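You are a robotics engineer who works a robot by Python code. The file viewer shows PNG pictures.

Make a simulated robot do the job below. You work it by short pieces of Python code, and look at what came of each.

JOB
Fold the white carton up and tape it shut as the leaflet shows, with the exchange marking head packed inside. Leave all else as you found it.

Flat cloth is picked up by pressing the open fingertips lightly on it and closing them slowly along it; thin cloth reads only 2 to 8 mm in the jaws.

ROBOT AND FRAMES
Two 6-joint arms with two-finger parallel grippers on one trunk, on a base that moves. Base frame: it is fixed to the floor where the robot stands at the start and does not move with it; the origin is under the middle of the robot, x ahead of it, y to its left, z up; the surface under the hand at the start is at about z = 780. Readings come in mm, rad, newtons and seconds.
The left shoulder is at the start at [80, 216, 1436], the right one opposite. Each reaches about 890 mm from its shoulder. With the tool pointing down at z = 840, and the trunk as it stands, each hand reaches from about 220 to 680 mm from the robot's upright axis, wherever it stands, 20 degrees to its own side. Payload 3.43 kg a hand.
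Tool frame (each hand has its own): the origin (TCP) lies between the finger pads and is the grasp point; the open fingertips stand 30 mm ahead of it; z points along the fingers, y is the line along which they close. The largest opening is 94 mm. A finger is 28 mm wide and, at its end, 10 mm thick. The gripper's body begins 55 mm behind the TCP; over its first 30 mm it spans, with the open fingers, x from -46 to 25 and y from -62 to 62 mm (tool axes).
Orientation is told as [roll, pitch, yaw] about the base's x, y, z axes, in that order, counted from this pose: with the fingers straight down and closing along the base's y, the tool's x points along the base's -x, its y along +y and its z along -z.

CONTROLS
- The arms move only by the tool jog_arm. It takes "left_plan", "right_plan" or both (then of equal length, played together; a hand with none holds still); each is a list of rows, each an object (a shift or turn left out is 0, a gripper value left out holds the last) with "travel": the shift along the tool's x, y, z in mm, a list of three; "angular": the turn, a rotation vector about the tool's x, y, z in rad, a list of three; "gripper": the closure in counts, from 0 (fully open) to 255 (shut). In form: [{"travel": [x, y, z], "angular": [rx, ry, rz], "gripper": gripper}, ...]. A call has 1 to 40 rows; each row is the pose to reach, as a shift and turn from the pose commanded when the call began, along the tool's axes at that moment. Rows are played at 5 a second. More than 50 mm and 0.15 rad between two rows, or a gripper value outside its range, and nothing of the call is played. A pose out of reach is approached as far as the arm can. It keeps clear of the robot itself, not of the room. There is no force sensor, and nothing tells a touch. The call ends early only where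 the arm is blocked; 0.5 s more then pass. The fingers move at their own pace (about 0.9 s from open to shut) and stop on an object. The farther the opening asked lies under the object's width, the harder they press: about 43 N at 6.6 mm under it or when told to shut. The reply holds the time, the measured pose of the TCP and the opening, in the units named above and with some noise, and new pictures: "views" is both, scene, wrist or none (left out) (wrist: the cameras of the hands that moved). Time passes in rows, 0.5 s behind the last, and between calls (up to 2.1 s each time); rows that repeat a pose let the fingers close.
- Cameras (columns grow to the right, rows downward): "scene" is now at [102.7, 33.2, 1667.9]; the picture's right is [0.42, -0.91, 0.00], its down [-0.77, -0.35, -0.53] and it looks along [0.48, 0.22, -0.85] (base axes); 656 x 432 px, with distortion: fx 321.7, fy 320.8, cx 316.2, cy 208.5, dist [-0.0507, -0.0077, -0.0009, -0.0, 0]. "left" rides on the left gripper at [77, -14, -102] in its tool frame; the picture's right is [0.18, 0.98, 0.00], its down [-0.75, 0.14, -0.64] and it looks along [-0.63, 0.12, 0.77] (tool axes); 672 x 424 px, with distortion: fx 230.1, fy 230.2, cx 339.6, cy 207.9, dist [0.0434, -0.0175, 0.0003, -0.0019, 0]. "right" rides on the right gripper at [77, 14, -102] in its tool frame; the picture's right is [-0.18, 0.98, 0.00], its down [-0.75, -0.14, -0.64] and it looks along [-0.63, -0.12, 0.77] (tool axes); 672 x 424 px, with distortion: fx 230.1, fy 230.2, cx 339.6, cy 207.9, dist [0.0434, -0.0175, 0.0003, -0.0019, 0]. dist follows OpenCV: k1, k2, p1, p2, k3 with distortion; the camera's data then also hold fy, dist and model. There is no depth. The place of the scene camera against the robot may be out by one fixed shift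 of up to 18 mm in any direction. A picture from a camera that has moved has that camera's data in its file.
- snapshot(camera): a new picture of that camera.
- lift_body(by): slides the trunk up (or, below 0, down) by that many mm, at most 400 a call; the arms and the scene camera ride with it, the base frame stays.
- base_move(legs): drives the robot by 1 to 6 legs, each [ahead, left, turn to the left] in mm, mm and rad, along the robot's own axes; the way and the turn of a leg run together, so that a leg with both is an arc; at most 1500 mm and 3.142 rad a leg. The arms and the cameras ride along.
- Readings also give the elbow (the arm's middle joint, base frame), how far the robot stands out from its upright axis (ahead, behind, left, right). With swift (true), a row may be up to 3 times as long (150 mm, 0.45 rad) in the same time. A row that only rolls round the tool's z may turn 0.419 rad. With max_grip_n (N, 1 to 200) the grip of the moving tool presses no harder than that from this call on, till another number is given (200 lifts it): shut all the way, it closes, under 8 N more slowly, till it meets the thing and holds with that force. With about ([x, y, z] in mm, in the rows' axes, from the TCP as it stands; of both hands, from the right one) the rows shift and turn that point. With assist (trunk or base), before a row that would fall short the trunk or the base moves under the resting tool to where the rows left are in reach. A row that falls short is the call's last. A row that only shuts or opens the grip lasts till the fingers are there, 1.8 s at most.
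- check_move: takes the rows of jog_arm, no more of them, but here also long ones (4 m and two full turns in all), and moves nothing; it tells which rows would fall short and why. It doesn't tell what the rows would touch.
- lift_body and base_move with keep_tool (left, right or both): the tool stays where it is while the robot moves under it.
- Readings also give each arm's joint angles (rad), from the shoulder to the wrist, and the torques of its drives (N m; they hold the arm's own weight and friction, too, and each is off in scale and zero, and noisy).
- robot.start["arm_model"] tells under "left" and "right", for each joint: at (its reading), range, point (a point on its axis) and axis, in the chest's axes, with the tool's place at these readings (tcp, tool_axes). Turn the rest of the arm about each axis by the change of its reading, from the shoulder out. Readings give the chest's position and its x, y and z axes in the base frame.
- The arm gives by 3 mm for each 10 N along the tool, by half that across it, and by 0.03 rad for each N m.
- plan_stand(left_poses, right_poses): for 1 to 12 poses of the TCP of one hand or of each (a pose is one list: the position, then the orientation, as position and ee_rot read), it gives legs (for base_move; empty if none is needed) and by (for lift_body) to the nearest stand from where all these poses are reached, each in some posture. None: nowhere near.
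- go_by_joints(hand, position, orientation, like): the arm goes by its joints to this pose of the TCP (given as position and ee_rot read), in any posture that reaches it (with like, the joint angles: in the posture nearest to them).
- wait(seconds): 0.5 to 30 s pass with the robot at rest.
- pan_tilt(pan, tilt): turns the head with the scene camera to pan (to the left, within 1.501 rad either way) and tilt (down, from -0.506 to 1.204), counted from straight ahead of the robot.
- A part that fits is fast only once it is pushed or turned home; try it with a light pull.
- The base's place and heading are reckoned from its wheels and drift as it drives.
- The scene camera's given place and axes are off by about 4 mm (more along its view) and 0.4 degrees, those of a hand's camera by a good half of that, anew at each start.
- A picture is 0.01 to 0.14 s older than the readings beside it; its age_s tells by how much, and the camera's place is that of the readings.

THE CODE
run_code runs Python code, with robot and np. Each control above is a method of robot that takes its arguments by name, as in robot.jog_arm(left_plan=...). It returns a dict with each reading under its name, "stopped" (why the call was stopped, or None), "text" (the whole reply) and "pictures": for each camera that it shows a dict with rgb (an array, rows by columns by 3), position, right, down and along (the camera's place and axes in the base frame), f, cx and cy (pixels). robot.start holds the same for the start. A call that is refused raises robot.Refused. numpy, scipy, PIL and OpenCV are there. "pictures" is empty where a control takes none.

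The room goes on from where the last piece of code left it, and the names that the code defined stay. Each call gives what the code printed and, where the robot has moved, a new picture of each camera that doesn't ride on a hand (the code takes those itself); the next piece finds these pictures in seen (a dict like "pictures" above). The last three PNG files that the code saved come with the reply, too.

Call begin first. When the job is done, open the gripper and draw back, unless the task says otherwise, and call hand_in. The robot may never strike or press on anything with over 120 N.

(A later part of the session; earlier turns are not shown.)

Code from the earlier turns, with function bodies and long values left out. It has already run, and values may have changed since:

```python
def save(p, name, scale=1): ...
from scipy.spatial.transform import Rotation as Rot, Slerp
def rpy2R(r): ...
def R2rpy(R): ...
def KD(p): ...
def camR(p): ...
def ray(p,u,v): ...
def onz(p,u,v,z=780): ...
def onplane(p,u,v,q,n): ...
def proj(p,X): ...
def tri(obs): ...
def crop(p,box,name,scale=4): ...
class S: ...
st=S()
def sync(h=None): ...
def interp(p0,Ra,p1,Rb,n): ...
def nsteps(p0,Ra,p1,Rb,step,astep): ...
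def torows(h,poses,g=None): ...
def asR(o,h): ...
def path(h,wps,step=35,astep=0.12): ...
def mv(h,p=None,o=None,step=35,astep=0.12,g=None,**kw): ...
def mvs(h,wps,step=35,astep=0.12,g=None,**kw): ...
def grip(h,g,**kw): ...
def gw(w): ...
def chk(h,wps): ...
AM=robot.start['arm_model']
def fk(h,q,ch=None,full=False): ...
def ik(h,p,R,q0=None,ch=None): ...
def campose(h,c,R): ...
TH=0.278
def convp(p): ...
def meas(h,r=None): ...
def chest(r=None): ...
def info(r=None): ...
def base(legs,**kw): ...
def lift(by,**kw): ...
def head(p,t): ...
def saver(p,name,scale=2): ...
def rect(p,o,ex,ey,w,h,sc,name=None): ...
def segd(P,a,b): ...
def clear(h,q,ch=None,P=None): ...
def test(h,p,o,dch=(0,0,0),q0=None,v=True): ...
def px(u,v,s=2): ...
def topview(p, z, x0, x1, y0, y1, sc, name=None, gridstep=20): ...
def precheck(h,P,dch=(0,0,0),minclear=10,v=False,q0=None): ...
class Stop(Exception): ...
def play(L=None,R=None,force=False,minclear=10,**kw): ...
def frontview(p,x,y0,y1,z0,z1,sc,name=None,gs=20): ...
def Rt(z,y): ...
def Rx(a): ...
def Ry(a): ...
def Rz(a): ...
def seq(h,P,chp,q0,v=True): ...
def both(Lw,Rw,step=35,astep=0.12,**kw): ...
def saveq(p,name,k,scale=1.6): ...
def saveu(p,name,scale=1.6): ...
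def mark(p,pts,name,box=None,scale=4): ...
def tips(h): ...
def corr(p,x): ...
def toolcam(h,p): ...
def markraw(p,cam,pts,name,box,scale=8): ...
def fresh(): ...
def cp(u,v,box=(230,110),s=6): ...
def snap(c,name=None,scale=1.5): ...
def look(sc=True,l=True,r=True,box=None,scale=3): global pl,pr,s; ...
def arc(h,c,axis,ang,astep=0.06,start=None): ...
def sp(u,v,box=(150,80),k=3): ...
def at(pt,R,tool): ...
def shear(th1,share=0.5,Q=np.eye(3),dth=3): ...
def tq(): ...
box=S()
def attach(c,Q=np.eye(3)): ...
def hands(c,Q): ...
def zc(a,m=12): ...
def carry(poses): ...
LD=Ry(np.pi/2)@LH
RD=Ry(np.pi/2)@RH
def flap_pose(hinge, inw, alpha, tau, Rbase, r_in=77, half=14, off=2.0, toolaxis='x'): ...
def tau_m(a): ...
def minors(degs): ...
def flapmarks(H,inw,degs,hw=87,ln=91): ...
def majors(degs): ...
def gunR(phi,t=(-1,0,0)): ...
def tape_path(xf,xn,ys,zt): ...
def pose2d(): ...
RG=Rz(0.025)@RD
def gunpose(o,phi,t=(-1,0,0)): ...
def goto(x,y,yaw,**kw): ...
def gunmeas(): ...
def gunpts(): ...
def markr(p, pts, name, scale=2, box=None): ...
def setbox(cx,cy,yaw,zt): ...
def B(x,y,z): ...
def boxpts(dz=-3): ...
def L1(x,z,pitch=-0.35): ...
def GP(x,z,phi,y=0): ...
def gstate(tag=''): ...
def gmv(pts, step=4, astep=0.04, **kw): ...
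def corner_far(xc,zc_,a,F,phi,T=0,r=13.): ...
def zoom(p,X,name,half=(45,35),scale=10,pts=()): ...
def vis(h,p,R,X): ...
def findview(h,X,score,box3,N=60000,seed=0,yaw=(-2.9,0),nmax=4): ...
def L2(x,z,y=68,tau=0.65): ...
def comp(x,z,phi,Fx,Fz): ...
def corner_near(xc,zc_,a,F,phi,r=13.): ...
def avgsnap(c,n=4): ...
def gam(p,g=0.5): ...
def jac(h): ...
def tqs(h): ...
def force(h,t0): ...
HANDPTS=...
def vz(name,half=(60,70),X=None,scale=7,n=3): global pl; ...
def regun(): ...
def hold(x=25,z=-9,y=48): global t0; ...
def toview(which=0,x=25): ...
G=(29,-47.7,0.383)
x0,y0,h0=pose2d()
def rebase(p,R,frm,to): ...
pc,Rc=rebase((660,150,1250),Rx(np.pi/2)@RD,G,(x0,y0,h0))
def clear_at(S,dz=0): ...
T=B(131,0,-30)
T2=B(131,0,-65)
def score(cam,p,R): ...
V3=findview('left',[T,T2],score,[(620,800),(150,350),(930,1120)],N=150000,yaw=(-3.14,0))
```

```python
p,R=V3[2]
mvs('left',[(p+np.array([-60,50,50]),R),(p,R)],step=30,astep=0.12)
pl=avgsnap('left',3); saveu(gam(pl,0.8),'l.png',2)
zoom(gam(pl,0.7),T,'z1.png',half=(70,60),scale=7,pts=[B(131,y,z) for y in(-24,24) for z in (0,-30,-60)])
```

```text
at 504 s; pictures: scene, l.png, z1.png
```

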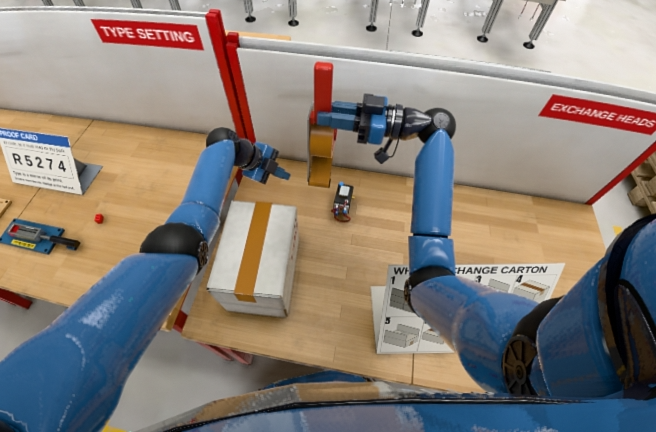

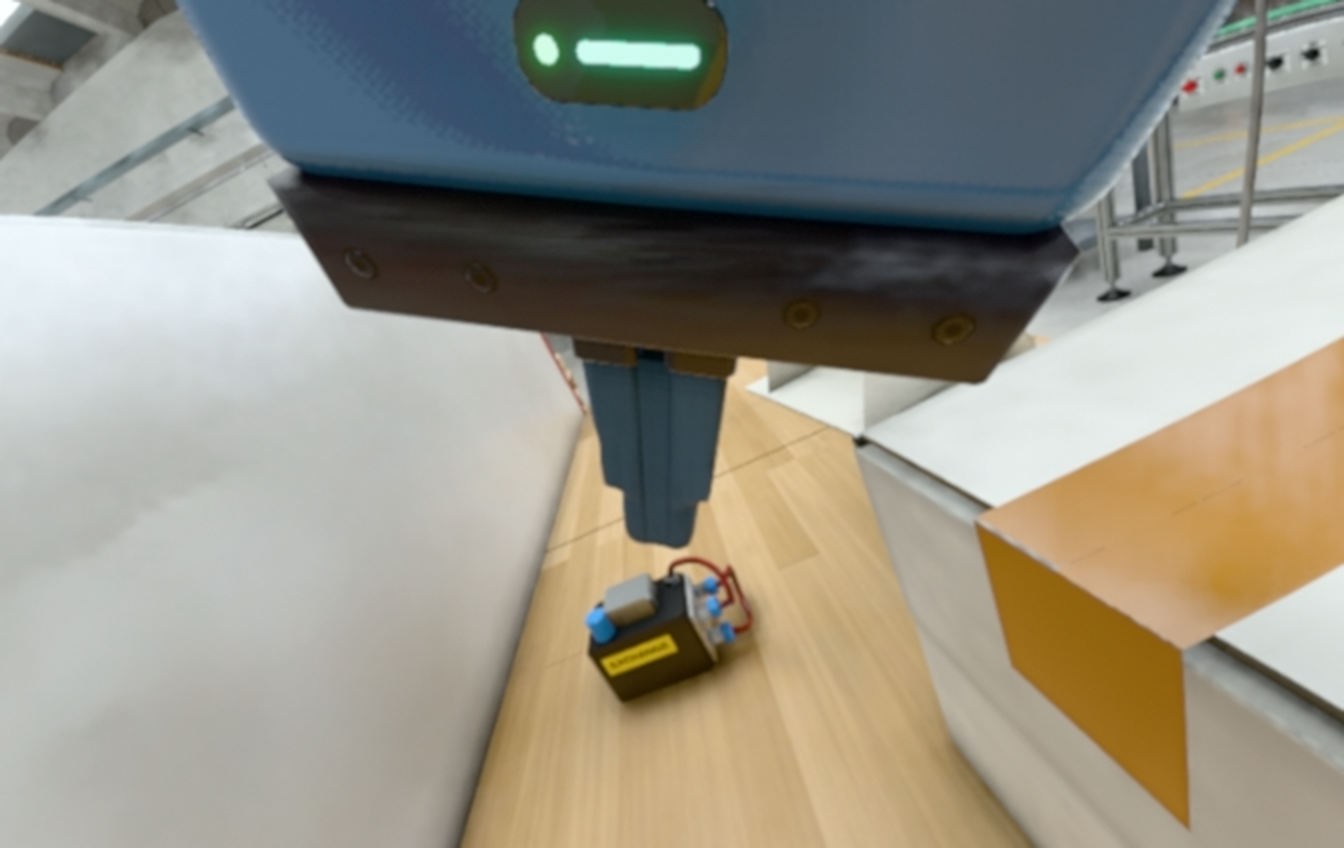

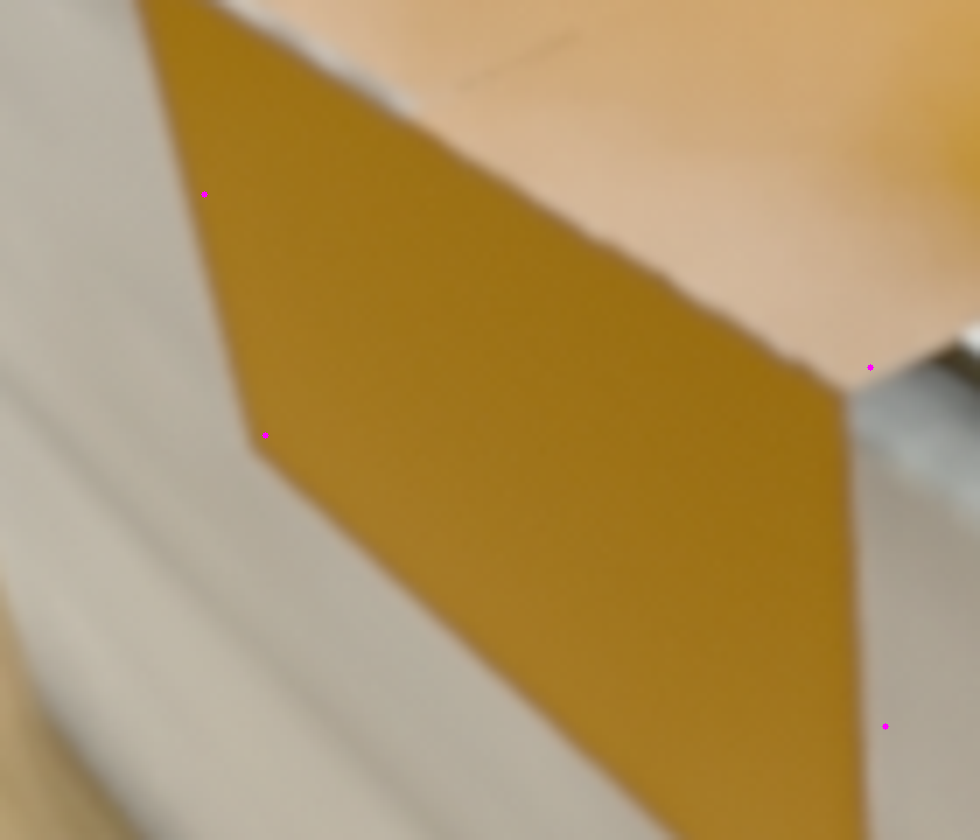

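```python
pm1=pl
mvs('left',[(p+np.array([-60,90,70]),R),((450,330,1150),rpy2R((0,-0.6,0.2)))],step=35)
W=[((690,70,1180),Rx(1.2)@RD),((720,-60,1080),Rx(.5)@Ry(-.1)@RD),((716,-225,1002),RG)]
precheck('right',path('right',W,30,0.1),v=True)
mvs('right',W,step=25,astep=0.08)
lift(1457-chest()[0][2]); print(st.gpick)
look(l=False,box=(200,80,560,330))
```

```text
Traceback (most recent call last):
  File "code117", line 4, in <module>
    precheck('right',path('right',W,30,0.1),v=True)
    ~~~~~~~~^^^^^^^^^^^^^^^^^^^^^^^^^^^^^^^^^^^^^^^
  File "code20", line 3, in precheck
    q=np.array(st.last[h+'_joint angles'] if q0 is None else q0); c,C=chest(); ch=(c+np.array(dch),C); ok=True; mm=9; mc=999; mj=0
                                                                      ~~~~~^^
  File "code9", line 13, in chest
    return W@np.array(r['chest position'],float), W@np.array(r['chest axes'],float).T
           ~^~~~~~~~~~~~~~~~~~~~~~~~~~~~~~~~~~~~
ValueError: setting an array element with a sequence. The requested array has an inhomogeneous shape after 3 dimensions. The detected shape was (3, 2, 3) + inhomogeneous part.
at 509 s; pictures: scene
```

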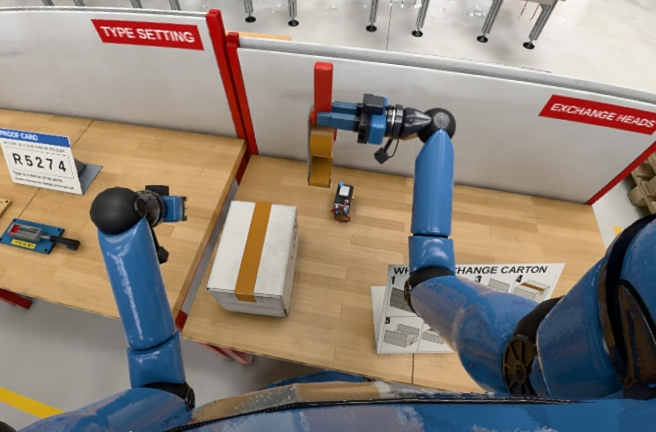

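```python
import types, dis
wps_=W
used={}
for n_,f_ in list(globals().items()):
    if isinstance(f_,types.FunctionType) and f_.__globals__ is globals():
        def walk(co):
            for ins in dis.get_instructions(co):
                if ins.opname=='LOAD_GLOBAL': yield ins.argval
            for c_ in co.co_consts:
                if isinstance(c_,types.CodeType): yield from walk(c_)
        for g_ in set(walk(f_.__code__)):
            if g_ in globals() and not callable(globals()[g_]) and not isinstance(globals()[g_],types.ModuleType): used.setdefault(g_,[]).append(n_)
for k_,v_ in used.items(): print(k_,v_[:8])
print(TH)
```

```text
R0 ['rpy2R', 'R2rpy', 'findview']
st ['meas', 'sync', 'info', 'torows', 'asR', 'path', 'grip', 'chk']
W ['meas', 'chest', 'convp', 'pose2d']
TH ['info', 'pose2d']
robot ['snap', 'chk', 'base', 'lift', 'head', '_play', 'fresh']
SC ['snap']
CC ['snap']
AM ['fk', 'ik']
IDX ['ik']
LPTS ['clear']
pr ['look']
s ['look']
pl ['look', 'vz']
Wh ['shear']
box ['attach', 'hands', 'setbox', 'B', 'L1', 'GP', 'gstate', 'comp']
LD ['minors', 'majors', 'L2']
HR ['minors', 'majors']
HL ['minors', 'majors']
RD ['minors', 'majors']
GT ['gunpose']
ROL ['gunpose', 'gunmeas', 'gunpts', 'gstate', 'comp', 'regun']
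BLADE ['gunpts']
ROLLC ['gunpts']
BW ['boxpts']
BL ['boxpts']
tcl ['vis']
tcr ['vis']
T ['score']
HANDPTS ['score']
t0 ['hold']
V ['toview']
0.278
at 509 s; pictures: none, as the robot has not moved
```

```python
W=Rz(-TH); print(pose2d(), meas('right')[0]); assert abs(pose2d()[0]-29.2)<2 and abs(pose2d()[1]+53.4)<2
precheck('right',path('right',wps_,30,0.1),v=True)
mvs('right',wps_,step=25,astep=0.08)
lift(1457-chest()[0][2]); print(st.gpick)
look(l=False,box=(200,80,560,330))
```

```text
(np.float64(29.246354917541364), np.float64(-53.47944206924006), 0.383) [ 647.457   20.4   1285.8  ]
right ok True margin 0.25 leaflet 92 max joint step 0.09 qend [ 0.39  0.52  0.    1.2  -0.   -1.72 -1.6 ]
l [ 449.5  329.8 1113.9] [-0.002 -0.597  0.199] w 0.0 q [ 0.01  0.1   0.    2.18  0.11 -1.7  -0.15] err [0. 0. 0.] [0. 0. 0.]
r [ 715.  -223.1  966.4] [ 0.    -0.006  1.602] w 21.7 q [ 0.38  0.51  0.    1.21  0.   -1.72 -1.6 ] err [0. 0. 0.] [0. 0. 0.]
t 515.3 stopped None chest [  31.  -52. 1460.] hd 0.383
((array([ 716.831, -233.175,  830.2  ]), array([[ 0.026, -1.   , -0.001],
       [-1.   , -0.026,  0.002],
       [-0.002,  0.001, -1.   ]])), (array([ 716. , -233. ,  830.5]), array([[ 0.025, -1.   ,  0.   ],
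       [-1.   , -0.025,  0.   ],
       [ 0.   , -0.   , -1.   ]])), (np.float64(28.90124121178795), np.float64(-47.76534576885264), 0.383))
at 515 s; pictures: scene, r.png, s.png
```

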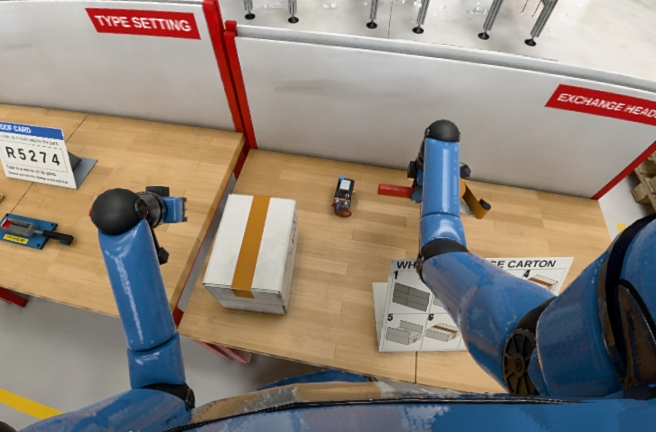

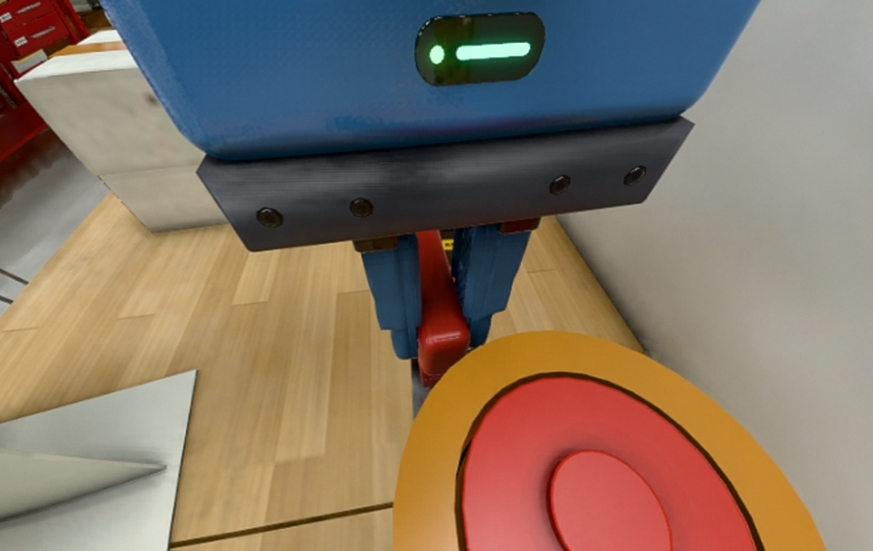

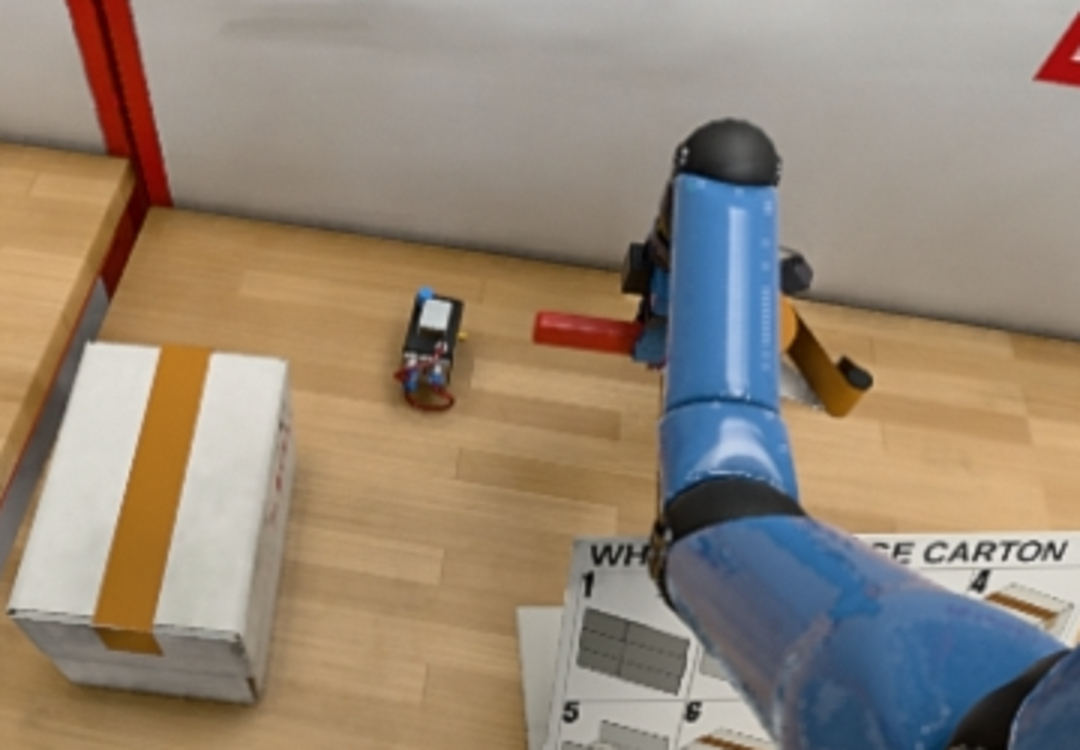

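```python
precheck('right',path('right',[((716,-233,830.5),RG)],30,0.1),v=True)
mvs('right',[((716,-233,900),RG),((716,-233,842),RG)],step=15)
tr0=tqs('right')
for z in (835,832,830):
    mv('right',(716,-233,z),RG,step=3); P,R=meas('right'); print(z,np.round(P,1),np.round(Rot.from_matrix(RG.T@R).as_rotvec(),3),np.round(force('right',tr0),1))
```

```text
right ok True margin 0.38 leaflet 49 max joint step 0.27 qend [ 0.4   0.69  0.    0.45 -0.   -1.14 -1.61]
835 [ 715.8 -234.   835.1] [-0.001  0.003  0.001] [ 0.3  1.1 -1. ]
832 [ 716.4 -232.9  833. ] [0.001 0.003 0.001] [-1.2  0.8  0.6]
830 [ 716.6 -233.4  832.2] [-0.001  0.003  0.003] [-0.5  1.3 -0.3]
at 520 s; pictures: scene
```

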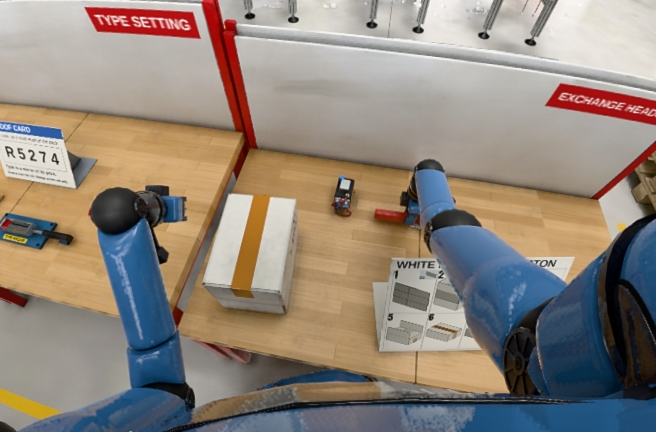

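```python
for z in (828.5,827,825.5):
    mv('right',(716,-233,z),RG,step=3); P,R=meas('right'); F=force('right',tr0); print(z,np.round(P,1),np.round(Rot.from_matrix(RG.T@R).as_rotvec(),3),np.round(F,1),np.round(tqs('right')-tr0,2))
    if F[2]<-3.5 or P[2]-z>3.2: break
```

```text
828.5 [ 715.8 -233.4  830.7] [0.003 0.004 0.001] [-0.3  0.5 -3.7] [-0.34 -1.94  0.08 -1.53 -0.18  0.01  0.06]
at 520 s; pictures: scene
```

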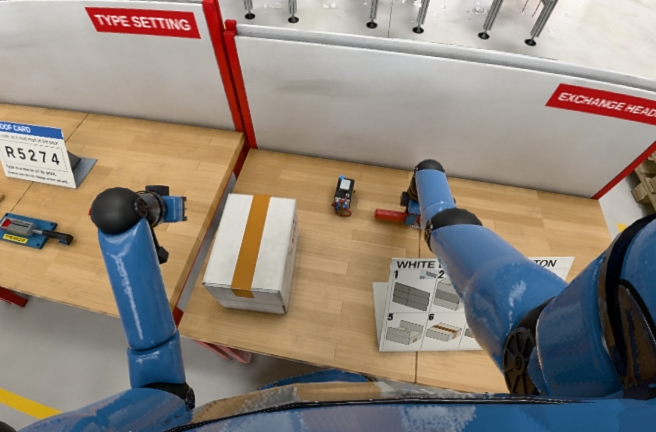

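```python
grip('right',gw(48))
mvs('right',[((716,-232,880),RG),((716,-225,960),RG)],step=15)
prg=snap('right'); saveu(prg,'r.png',1.3)
lift(1498-chest()[0][2])
mvs('right',[((720,-150,1120),Ry(-.4)@RD),((680,-20,1130),Ry(-.4)@RD)],step=30)
look(l=False,r=False,box=(180,120,560,330)); pm2=avgsnap('right',3); saveu(pm2,'l.png',1.5)
```

```text
l [ 449.5  330.1 1154.1] [-0.003 -0.595  0.202] w 0.0 q [ 0.01  0.11  0.    2.19  0.11 -1.71 -0.14] err [0. 0. 0.] [0. 0. 0.]
r [ 714.6 -225.7 1002.3] [-0.003  0.004  1.595] w 47.6 q [ 0.39  0.51  0.    1.19 -0.   -1.7  -1.6 ] err [0. 0. 0.] [0. 0. 0.]
t 524.5 stopped None chest [  30.  -51. 1498.] hd 0.383
at 527 s; pictures: scene, r.png, s.png, l.png
```

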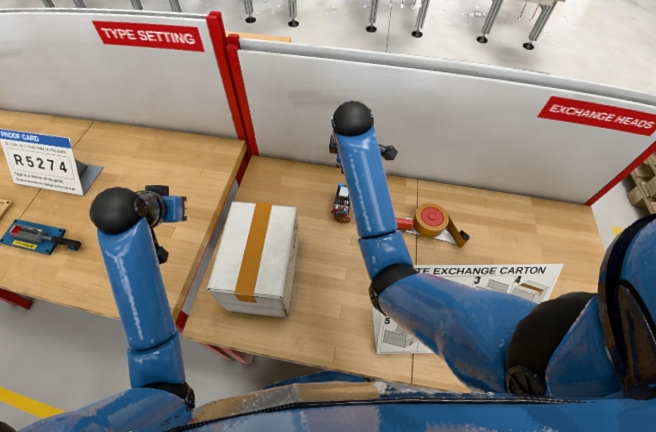

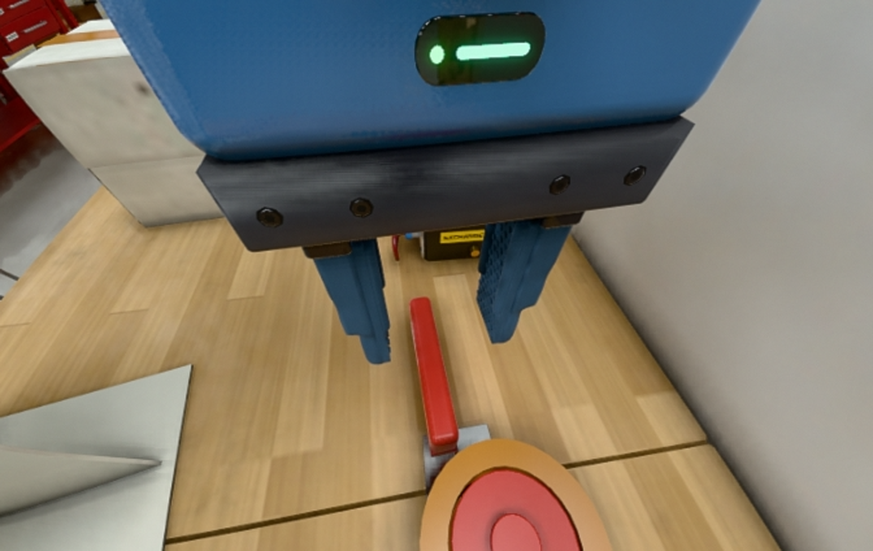

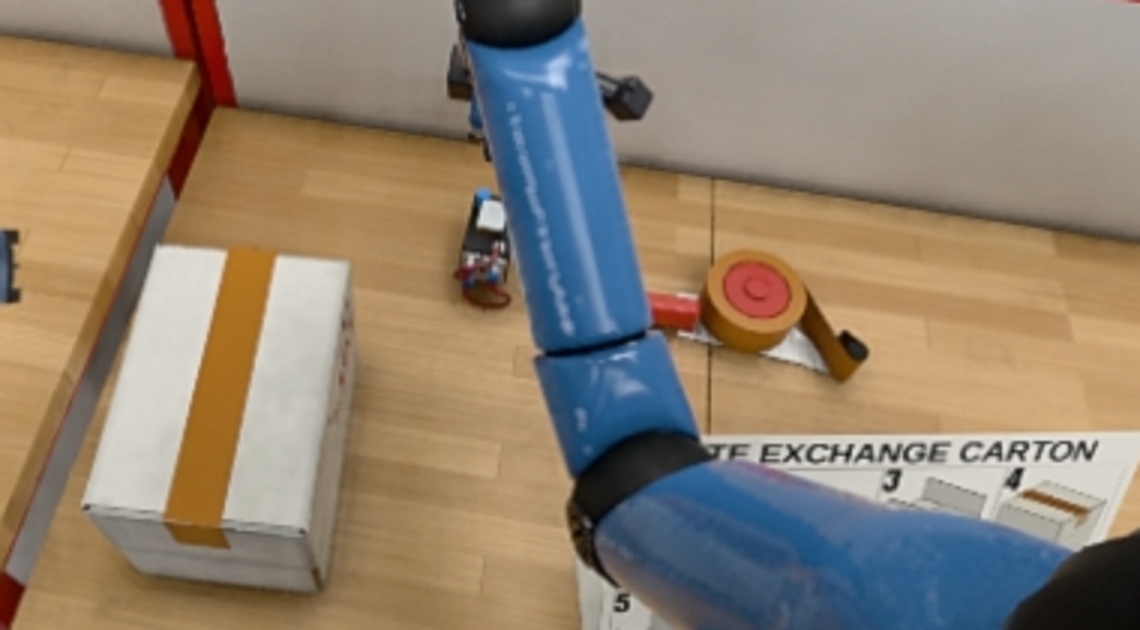

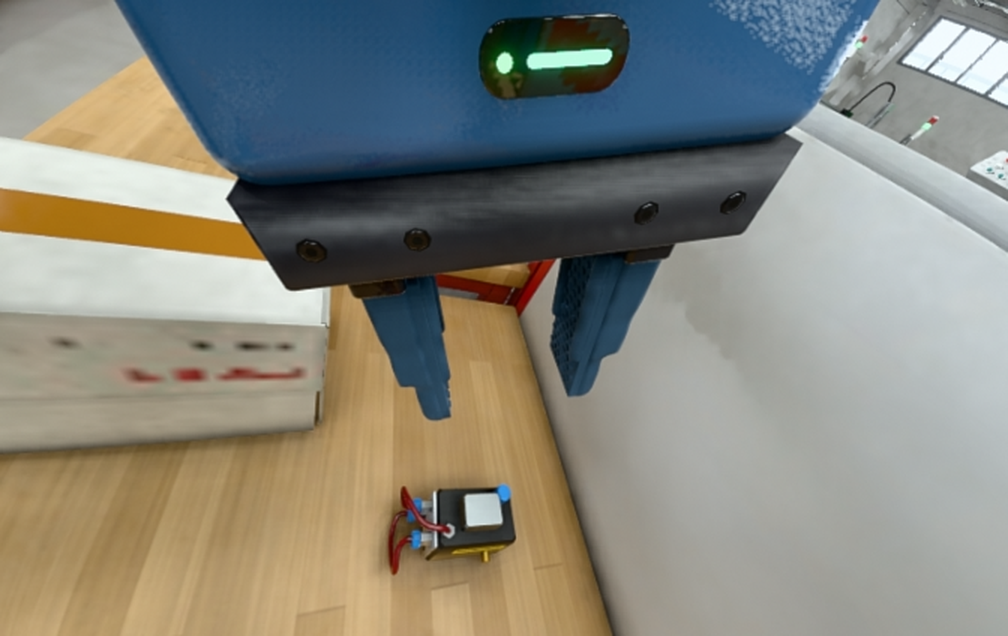

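```python
for k in AM['left']['joints'] if 'joints' in AM['left'] else [AM['left']]: print(k)
mv('right',(735,-10,960),Ry(-0.1)@RD,step=30,g=0)
pm3=avgsnap('right',3); saveu(pm3,'r.png',2)
zoom(pm3,(760,-5,810),'z1.png',half=(90,70),scale=6)
zoom(pm1,(760,-5,810),'z2.png',half=(55,45),scale=9)
```

```text
{'at': [0.45501, 0.38135, 0.0, 1.56818, 0.0, -1.94953, -0.45483], 'range': [[-1.8675, 1.8675], [-1.15192, 2.16421], [0.0, 0.0], [0.03491, 2.56563], [-2.86234, 2.86234], [-2.00713, 2.00713], [-3.00197, 3.00197]], 'point': [[79.6, 215.5, 102.1], [79.6, 215.5, 0.2], [116.0, 233.3, -100.7], [231.7, 289.9, -322.3], [328.8, 337.4, -319.1], [509.0, 425.6, -239.2], [509.1, 425.6, -309.2]], 'axis': [[-0.0003, -0.0001, 1.0], [0.4394, -0.8983, 0.0], [0.0, 0.0, 0.0], [0.4394, -0.8983, 0.0], [-0.8346, -0.4082, -0.3699], [0.4394, -0.8983, 0.0], [-0.0002, -0.0001, 1.0]], 'slides': [False, False, False, False, False, False, False], 'tcp': [509.1, 425.6, -444.2], 'tool_axes': [[-1.0, -0.0001, -0.0002], [-0.0001, 1.0, 0.0001], [0.0002, 0.0001, -1.0]]}
at 529 s; pictures: scene, r.png, z1.png, z2.png
```

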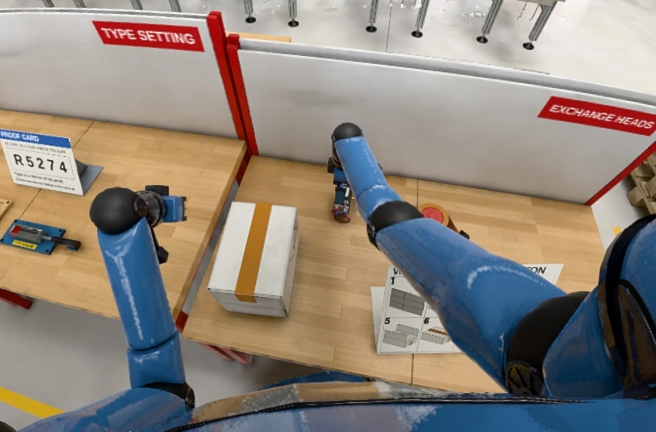

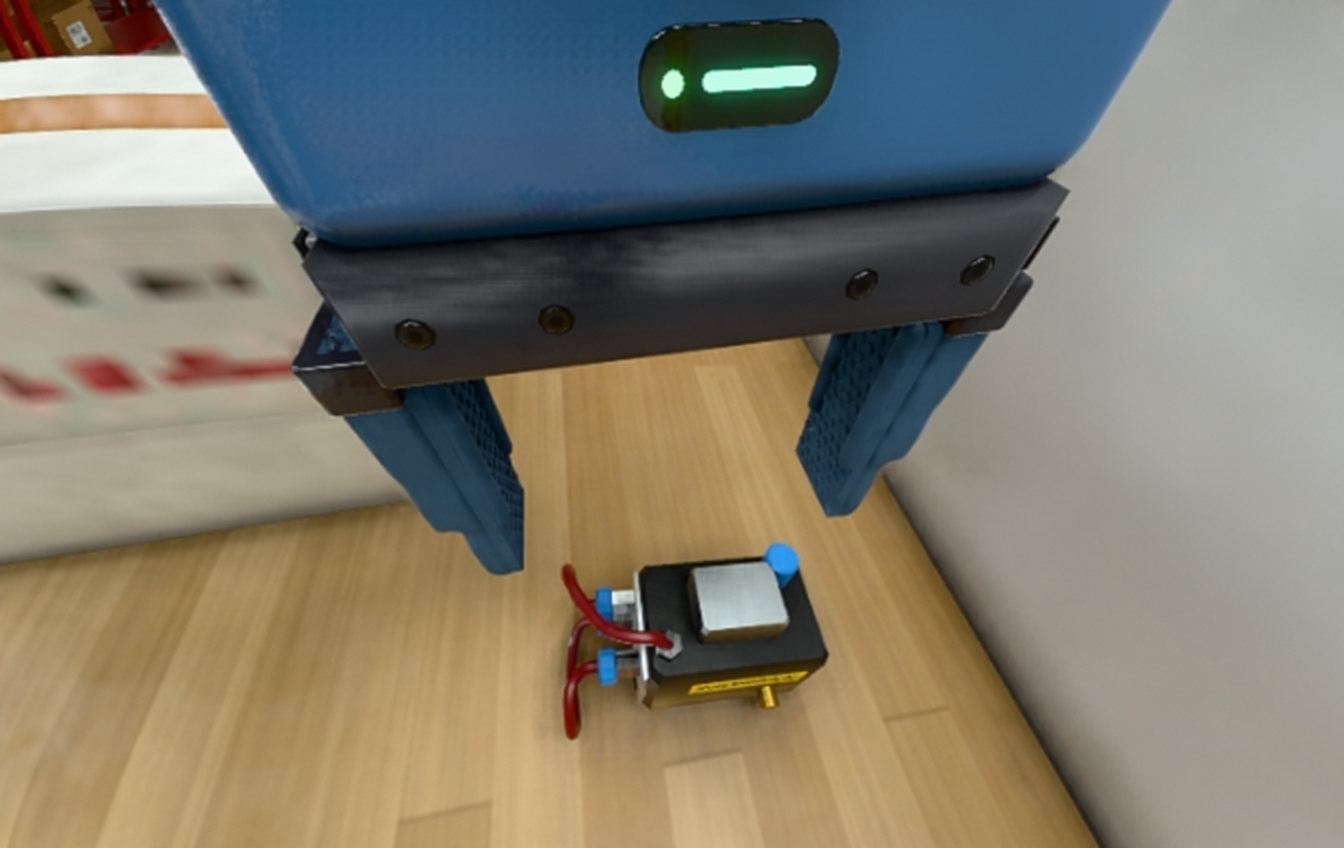

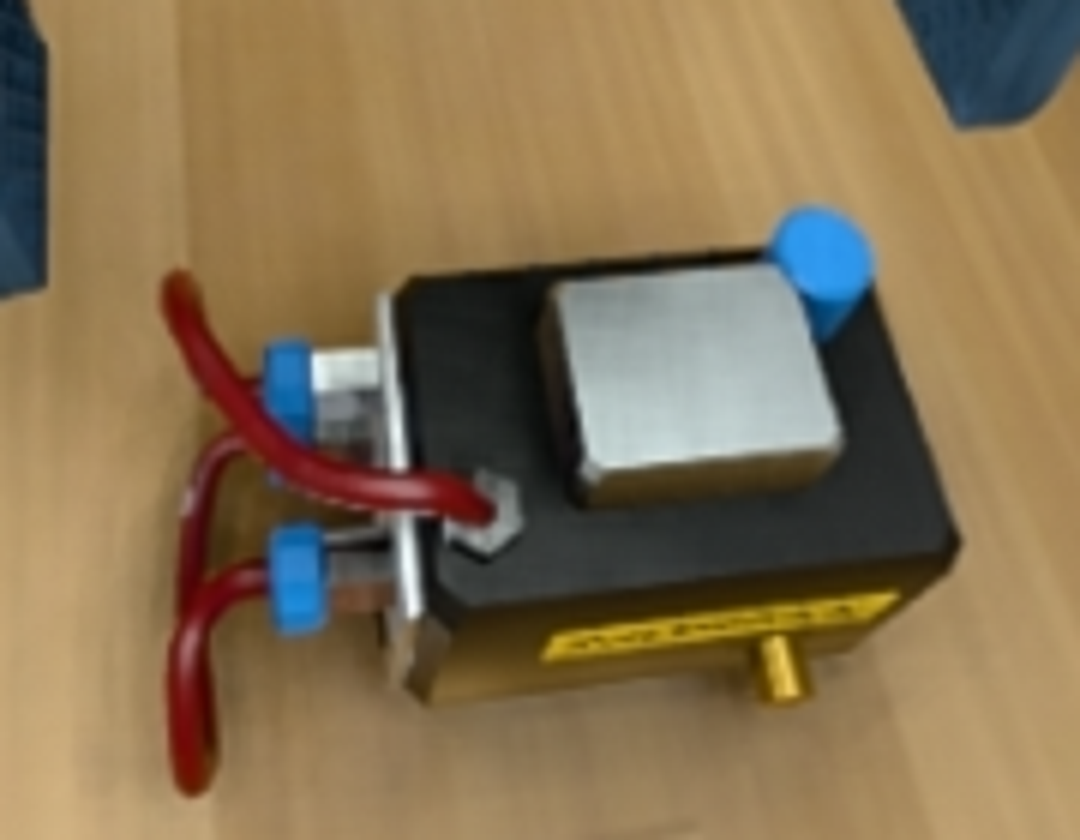

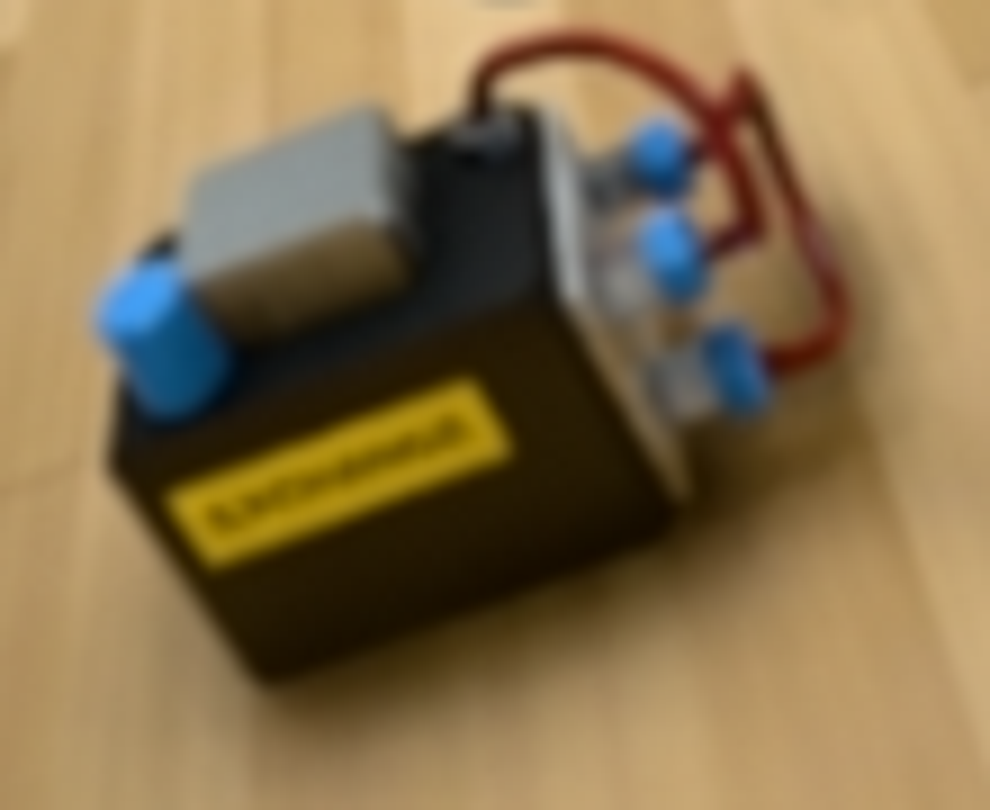

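```python
def unz(p,X,half,scale,a,b):
    u,v=proj(p,X)[0]; bx=(int(u-half[0]),int(v-half[1]),int(u+half[0]),int(v+half[1]))
    w_,h_=int((bx[2]-bx[0])*scale),int((bx[3]-bx[1])*scale)
    up=np.array([0,0,1.]); k=int(np.argmax([-p['down']@up,p['right']@up,p['down']@up,-p['right']@up]))
    if k==1: a,b=w_-1-b,a
    elif k==2: a,b=w_-1-a,h_-1-b
    elif k==3: a,b=b,h_-1-a
    return p,bx[0]+(a+.5)/scale-.5,bx[1]+(b+.5)/scale-.5
fa=lambda a,b: unz(pm3,(760,-5,810),(90,70),6,a,b); fb=lambda a,b: unz(pm1,(760,-5,810),(55,45),9,a,b)
for nm,a,b in [('cap',(822,255),(142,300)),('sil -+',(555,288),(385,213)),('sil --',(588,472),(365,108)),('sil +-',(842,438),(190,185)),('fit',(485,512),(485,135)),('body -+',(408,280),(550,292))]:
    print(nm,tri([fa(*a),fb(*b)]))
for zz in (834,838):
    print(zz,[np.round(onz(*fa(*a),zz)) for a in [(408,280),(455,605),(958,545),(850,245)]],[np.round(onz(*fb(*a),zz)) for a in [(550,292),(115,460)]])
print('bottom',onz(*fa(430,705),780),onz(*fb(268,688),780),onz(*fb(675,520),780))
o_,d_=ray(*fa(787,685)); print([np.round(o_+d_*(yy-o_[1])/d_[1]) for yy in (-36,-40,-44)])
o_,d_=ray(*fa(770,640)); print([np.round(o_+d_*(yy-o_[1])/d_[1]) for yy in (-26,-30)])
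```

```text
cap (array([802.695,  -3.064, 857.508]), [0.0, 0.0])
sil -+ (array([758.653,  -1.672, 855.271]), [0.2, 0.2])
sil -- (array([758.841, -29.243, 856.059]), [1.6, 1.6])
sil +- (array([796.093, -30.306, 855.512]), [0.1, 0.1])
fit (array([743.608, -28.559, 841.431]), [0.1, 0.1])
body -+ (array([737.898,  10.563, 837.812]), [0.5, 0.5])
834 [array([739.,  12., 834.]), array([738., -38., 834.]), array([818., -42., 834.]), array([819.,   8., 834.])] [array([738.,   6., 834.]), array([820.,   2., 834.])]
838 [array([738.,  11., 838.]), array([737., -39., 838.]), array([816., -43., 838.]), array([817.,   6., 838.])] [array([737.,  11., 838.]), array([817.,   7., 838.])]
bottom [737.63  -41.358 780.   ] [817.189   7.115 780.   ] [738.516   7.347 780.   ]
[array([832., -36., 690.]), array([822., -40., 718.]), array([813., -44., 746.])]
[array([831., -26., 688.]), array([824., -30., 712.])]
at 529 s; pictures: none, as the robot has not moved
```

```python
c_,C_=chest(); off_=Rz(-pose2d()[2])@(c_-[pose2d()[0],pose2d()[1],0]); print(off_,np.round(Rz(-pose2d()[2])@C_,3)); print([ (k,st.last[k]) for k in st.last if 'stand' in k or 'out' in k])
def ch_at(S,z): return (np.array([S[0],S[1],z],float),Rz(S[2]))
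def nb(h,q,ch):
    # clearance of the hand from the neighbouring bench (y>375, z<857) and from the own bench top
    p,R,pts=fk(h,q,ch,True); X=p+HANDPTS*[1,1 if h=='left' else -1,1]@R.T
    d=np.sqrt(np.maximum(375-X[:,1],0)**2+np.maximum(X[:,2]-857,0)**2+np.maximum(215-X[:,0],0)**2)
    return round(min(d.min(),999)),round((X[:,2]-780).min())
def runseq(h,P,ch,q0,v=False):
    q=np.array(q0,float); worst=dict(e=0,m=9,leaf=999,nb=999,j=0,q4=9)
    for i,(p,R) in enumerate(P):
        qn,ep,er,m=ik(h,np.array(p,float),R,q,ch)
        if i: worst['j']=max(worst['j'],round(np.abs(qn-q).max(),2))
        q=qn; worst['e']=max(worst['e'],round(ep+300*er,1)); worst['m']=min(worst['m'],round(m,2)); worst['q4']=min(worst['q4'],round(q[3],2))
        worst['leaf']=min(worst['leaf'],min(clear(h,q,ch).values())); worst['nb']=min(worst['nb'],nb(h,q,ch)[0])
        if v: print(h[0],np.round(p),np.round(q,2),round(ep,1),np.round(fk(h,q,ch,True)[2][2]),min(clear(h,q,ch).values()),nb(h,q,ch))
    return {k:float(x) for k,x in worst.items()}
def sq(cc,Q,gap,de=0.6):
    # cc: middle of the two contact lines; Q: turn counted from the hands pointing down
    RL=Q@Rx(-de)@LD; RR=Q@Rx(de)@RD
    return (at(cc+Q@np.array([0,gap/2,0]),RL,(-14,0,30)),RL),(at(cc-Q@np.array([0,gap/2,0]),RR,(-14,0,30)),RR)
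qL=[0,0.3,0,1.3,0.5,-0.5,-1.2]; qR=[0,0.3,0,1.3,-0.5,-0.5,1.2]
for S in [(-20,130,0),(-20,180,0),(-60,150,0),(0,100,0.2)]:
  for cz in (1440,1380):
    for psi in (0,0.15):
        P=[sq(np.array([478-40*t,190-20*t,940+70*np.sin(np.pi*t)-30*t]),Ry(psi-np.pi/2*(1-t)),185) for t in np.linspace(1,0,10)]
        print(S,cz,psi,runseq('left',[x[0] for x in P],ch_at(S,cz),[0,0.5,0,1.2,0.5,-1.5,-1.5]),runseq('right',[x[1] for x in P],ch_at(S,cz),[0,0.5,0,1.2,-0.5,-1.5,-1.5]))
```

```text
[   0.807    1.526 1498.3  ] [[ 1.     0.002 -0.   ]
 [-0.002  1.     0.   ]
 [ 0.    -0.     1.   ]]
[("right joints allow a turn about the tool's z of", [4.189, -1.745]), ('stands out', [734.0, 345.0, 383.0, 380.0])]
(-20, 130, 0) 1440 0 {'e': 103.0, 'm': 0.0, 'leaf': 378.0, 'nb': 65.0, 'j': 0.32, 'q4': 1.66} {'e': 85.3, 'm': 0.0, 'leaf': 28.0, 'nb': 288.0, 'j': 0.53, 'q4': 1.67}
(-20, 130, 0) 1440 0.15 {'e': 49.1, 'm': 0.0, 'leaf': 378.0, 'nb': 54.0, 'j': 0.36, 'q4': 1.56} {'e': 34.4, 'm': 0.0, 'leaf': 28.0, 'nb': 288.0, 'j': 0.47, 'q4': 1.57}
(-20, 130, 0) 1380 0 {'e': 60.1, 'm': 0.0, 'leaf': 378.0, 'nb': 50.0, 'j': 0.37, 'q4': 1.82} {'e': 45.4, 'm': 0.0, 'leaf': 28.0, 'nb': 287.0, 'j': 0.51, 'q4': 1.83}
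(-20, 130, 0) 1380 0.15 {'e': 12.1, 'm': 0.0, 'leaf': 378.0, 'nb': 34.0, 'j': 0.36, 'q4': 1.72} {'e': 0.0, 'm': 0.06, 'leaf': 28.0, 'nb': 287.0, 'j': 0.62, 'q4': 1.74}
(-20, 180, 0) 1440 0 {'e': 96.4, 'm': 0.0, 'leaf': 378.0, 'nb': 63.0, 'j': 0.36, 'q4': 1.67} {'e': 93.4, 'm': 0.0, 'leaf': 28.0, 'nb': 289.0, 'j': 0.36, 'q4': 1.67}
(-20, 180, 0) 1440 0.15 {'e': 43.2, 'm': 0.0, 'leaf': 378.0, 'nb': 51.0, 'j': 0.41, 'q4': 1.57} {'e': 40.7, 'm': 0.0, 'leaf': 28.0, 'nb': 288.0, 'j': 0.41, 'q4': 1.57}
(-20, 180, 0) 1380 0 {'e': 55.3, 'm': 0.0, 'leaf': 378.0, 'nb': 48.0, 'j': 0.43, 'q4': 1.84} {'e': 52.8, 'm': 0.0, 'leaf': 28.0, 'nb': 288.0, 'j': 0.44, 'q4': 1.83}
(-20, 180, 0) 1380 0.15 {'e': 1.6, 'm': 0.0, 'leaf': 378.0, 'nb': 32.0, 'j': 0.45, 'q4': 1.74} {'e': 0.0, 'm': 0.0, 'leaf': 28.0, 'nb': 287.0, 'j': 0.49, 'q4': 1.73}
(-60, 150, 0) 1440 0 {'e': 95.7, 'm': 0.0, 'leaf': 378.0, 'nb': 62.0, 'j': 0.34, 'q4': 1.53} {'e': 85.3, 'm': 0.0, 'leaf': 28.0, 'nb': 290.0, 'j': 0.47, 'q4': 1.54}
(-60, 150, 0) 1440 0.15 {'e': 42.2, 'm': 0.0, 'leaf': 378.0, 'nb': 51.0, 'j': 0.38, 'q4': 1.41} {'e': 33.5, 'm': 0.0, 'leaf': 28.0, 'nb': 288.0, 'j': 0.43, 'q4': 1.42}
(-60, 150, 0) 1380 0 {'e': 53.1, 'm': 0.0, 'leaf': 378.0, 'nb': 48.0, 'j': 0.39, 'q4': 1.69} {'e': 44.4, 'm': 0.0, 'leaf': 28.0, 'nb': 288.0, 'j': 0.47, 'q4': 1.7}
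(-60, 150, 0) 1380 0.15 {'e': 0.0, 'm': 0.0, 'leaf': 378.0, 'nb': 31.0, 'j': 0.42, 'q4': 1.58} {'e': 0.0, 'm': 0.07, 'leaf': 28.0, 'nb': 287.0, 'j': 0.54, 'q4': 1.59}
(0, 100, 0.2) 1440 0 {'e': 101.7, 'm': 0.0, 'leaf': 378.0, 'nb': 64.0, 'j': 0.31, 'q4': 1.56} {'e': 90.8, 'm': 0.0, 'leaf': 28.0, 'nb': 285.0, 'j': 0.54, 'q4': 1.84}
(0, 100, 0.2) 1440 0.15 {'e': 48.0, 'm': 0.0, 'leaf': 378.0, 'nb': 54.0, 'j': 0.34, 'q4': 1.45} {'e': 41.6, 'm': 0.0, 'leaf': 28.0, 'nb': 287.0, 'j': 0.53, 'q4': 1.77}
(0, 100, 0.2) 1380 0 {'e': 58.0, 'm': 0.0, 'leaf': 378.0, 'nb': 50.0, 'j': 0.35, 'q4': 1.73} {'e': 52.7, 'm': 0.0, 'leaf': 28.0, 'nb': 285.0, 'j': 0.62, 'q4': 1.96}
(0, 100, 0.2) 1380 0.15 {'e': 11.7, 'm': 0.0, 'leaf': 378.0, 'nb': 33.0, 'j': 0.36, 'q4': 1.61} {'e': 3.1, 'm': 0.0, 'leaf': 28.0, 'nb': 287.0, 'j': 0.73, 'q4': 1.93}
at 529 s; pictures: none, as the robot has not moved
```

```python
for S in [(-60,150,0),(-100,150,0)]:
  for cz in (1340,1300,1260):
    for psi in (0,0.15):
        P=[sq(np.array([478-40*t,190-10*t,940+70*np.sin(np.pi*t)-30*t]),Ry(psi-np.pi/2*(1-t)),185) for t in np.linspace(1,0,10)]
        print(S,cz,psi,runseq('left',[x[0] for x in P],ch_at(S,cz),[0,0.5,0,1.2,0.5,-1.5,-1.5]),runseq('right',[x[1] for x in P],ch_at(S,cz),[0,0.5,0,1.2,-0.5,-1.5,1.5]))
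S=(-100,150,0);cz=1320;psi=0.1
P=[sq(np.array([478-40*t,190-10*t,940+70*np.sin(np.pi*t)-30*t]),Ry(psi-np.pi/2*(1-t)),185) for t in np.linspace(1,0,10)]
runseq('left',[x[0] for x in P],ch_at(S,cz),[0,0.5,0,1.2,0.5,-1.5,-1.5],True);runseq('right',[x[1] for x in P],ch_at(S,cz),[0,0.5,0,1.2,-0.5,-1.5,1.5],True)
```

```text
(-60, 150, 0) 1340 0 {'e': 24.4, 'm': 0.0, 'leaf': 384.0, 'nb': 33.0, 'j': 0.36, 'q4': 1.78} {'e': 16.9, 'm': 0.0, 'leaf': 37.0, 'nb': 287.0, 'j': 0.46, 'q4': 1.79}
(-60, 150, 0) 1340 0.15 {'e': 28.2, 'm': 0.0, 'leaf': 384.0, 'nb': 31.0, 'j': 0.39, 'q4': 1.66} {'e': 0.0, 'm': 0.0, 'leaf': 37.0, 'nb': 287.0, 'j': 0.47, 'q4': 1.68}
(-60, 150, 0) 1300 0 {'e': 28.3, 'm': 0.0, 'leaf': 384.0, 'nb': 21.0, 'j': 0.42, 'q4': 1.85} {'e': 1.4, 'm': 0.0, 'leaf': 37.0, 'nb': 287.0, 'j': 0.54, 'q4': 1.87}
(-60, 150, 0) 1300 0.15 {'e': 61.7, 'm': 0.0, 'leaf': 382.0, 'nb': 31.0, 'j': 0.37, 'q4': 1.73} {'e': 33.1, 'm': 0.0, 'leaf': 34.0, 'nb': 282.0, 'j': 0.4, 'q4': 1.75}
(-60, 150, 0) 1260 0 {'e': 60.0, 'm': 0.0, 'leaf': 382.0, 'nb': 21.0, 'j': 0.4, 'q4': 1.91} {'e': 33.3, 'm': 0.0, 'leaf': 33.0, 'nb': 282.0, 'j': 0.47, 'q4': 1.92}
(-60, 150, 0) 1260 0.15 {'e': 93.4, 'm': 0.0, 'leaf': 376.0, 'nb': 31.0, 'j': 0.34, 'q4': 1.8} {'e': 64.6, 'm': 0.0, 'leaf': 32.0, 'nb': 272.0, 'j': 0.34, 'q4': 1.81}
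(-100, 150, 0) 1340 0 {'e': 22.1, 'm': 0.0, 'leaf': 384.0, 'nb': 32.0, 'j': 0.36, 'q4': 1.63} {'e': 15.3, 'm': 0.0, 'leaf': 37.0, 'nb': 287.0, 'j': 0.47, 'q4': 1.64}
(-100, 150, 0) 1340 0.15 {'e': 9.9, 'm': 0.0, 'leaf': 384.0, 'nb': 31.0, 'j': 0.4, 'q4': 1.5} {'e': 0.0, 'm': 0.04, 'leaf': 37.0, 'nb': 287.0, 'j': 0.46, 'q4': 1.52}
(-100, 150, 0) 1300 0 {'e': 12.4, 'm': 0.0, 'leaf': 384.0, 'nb': 21.0, 'j': 0.43, 'q4': 1.7} {'e': 0.0, 'm': 0.03, 'leaf': 37.0, 'nb': 287.0, 'j': 0.53, 'q4': 1.72}
(-100, 150, 0) 1300 0.15 {'e': 43.8, 'm': 0.0, 'leaf': 384.0, 'nb': 31.0, 'j': 0.36, 'q4': 1.56} {'e': 17.3, 'm': 0.0, 'leaf': 35.0, 'nb': 287.0, 'j': 0.39, 'q4': 1.59}
(-100, 150, 0) 1260 0 {'e': 44.3, 'm': 0.0, 'leaf': 384.0, 'nb': 21.0, 'j': 0.4, 'q4': 1.75} {'e': 19.1, 'm': 0.0, 'leaf': 34.0, 'nb': 287.0, 'j': 0.46, 'q4': 1.77}
(-100, 150, 0) 1260 0.15 {'e': 76.1, 'm': 0.0, 'leaf': 381.0, 'nb': 31.0, 'j': 0.33, 'q4': 1.62} {'e': 49.1, 'm': 0.0, 'leaf': 32.0, 'nb': 277.0, 'j': 0.33, 'q4': 1.64}
l [440. 301. 927.] [ 0.1   0.39  0.    1.58  0.67 -2.01 -1.35] 9.1 [150. 383. 999.] 389 (85, 106)
l [441. 302. 954.] [ 0.12  0.35  0.    1.75  0.68 -2.01 -1.38] 0.1 [138. 384. 993.] 388 (101, 141)
l [443. 303. 978.] [ 0.13  0.31  0.    1.89  0.68 -1.94 -1.44] 0.0 [124. 384. 986.] 386 (116, 164)
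l [444. 304. 996.] [ 0.14  0.26  0.    1.99  0.68 -1.85 -1.51] 0.0 [107. 383. 979.] 385 (129, 182)
l [ 446.  305. 1006.] [ 0.15  0.2   0.    2.07  0.69 -1.72 -1.61] 0.0 [ 86. 381. 972.] 384 (138, 193)
l [ 448.  307. 1008.] [ 0.16  0.12  0.    2.1   0.71 -1.55 -1.74] 0.0 [ 59. 378. 965.] 385 (131, 197)
l [ 451.  308. 1000.] [ 0.17  0.04  0.    2.1   0.76 -1.35 -1.91] 0.0 [ 30. 374. 960.] 387 (112, 188)
l [454. 309. 986.] [ 0.18 -0.04  0.    2.05  0.86 -1.14 -2.13] 0.0 [  4. 370. 957.] 390 (88, 163)
l [457. 310. 965.] [ 0.19 -0.09  0.    1.95  1.05 -0.95 -2.43] 0.0 [-15. 367. 956.] 394 (59, 134)
l [461. 311. 942.] [ 0.19 -0.1   0.    1.8   1.34 -0.82 -2.84] 0.0 [-21. 365. 956.] 399 (29, 103)
r [440.  59. 927.] [-0.02  0.39  0.    1.6   0.67 -1.98 -1.24] 0.0 [152. -62. 999.] 36 (292, 113)
r [441.  60. 954.] [-0.02  0.34  0.    1.76  0.65 -1.94 -1.28] 0.0 [137. -62. 992.] 38 (297, 141)
r [443.  61. 978.] [-0.03  0.3   0.    1.9   0.62 -1.87 -1.33] 0.0 [122. -62. 985.] 41 (303, 164)
r [444.  62. 996.] [-0.03  0.25  0.    2.    0.6  -1.77 -1.4 ] 0.0 [105. -62. 978.] 47 (308, 182)
r [ 446.   63. 1006.] [-0.04  0.19  0.    2.08  0.58 -1.64 -1.49] 0.0 [ 83. -62. 971.] 52 (311, 193)
r [ 448.   65. 1008.] [-0.04  0.11  0.    2.12  0.57 -1.46 -1.61] 0.0 [ 56. -62. 964.] 54 (311, 197)
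r [ 451.   66. 1000.] [-0.05  0.03  0.    2.11  0.6  -1.24 -1.76] 0.0 [ 27. -63. 959.] 53 (307, 188)
r [454.  67. 986.] [-0.05 -0.05  0.    2.06  0.68 -1.   -1.96] 0.0 [ -1. -65. 956.] 52 (301, 163)
r [457.  68. 965.] [-0.06 -0.1   0.    1.96  0.86 -0.76 -2.25] 0.0 [-20. -66. 956.] 52 (294, 134)
r [461.  69. 942.] [-0.06 -0.12  0.    1.81  1.22 -0.58 -2.72] 0.0 [-26. -66. 956.] 55 (287, 103)
at 529 s; pictures: none, as the robot has not moved
```

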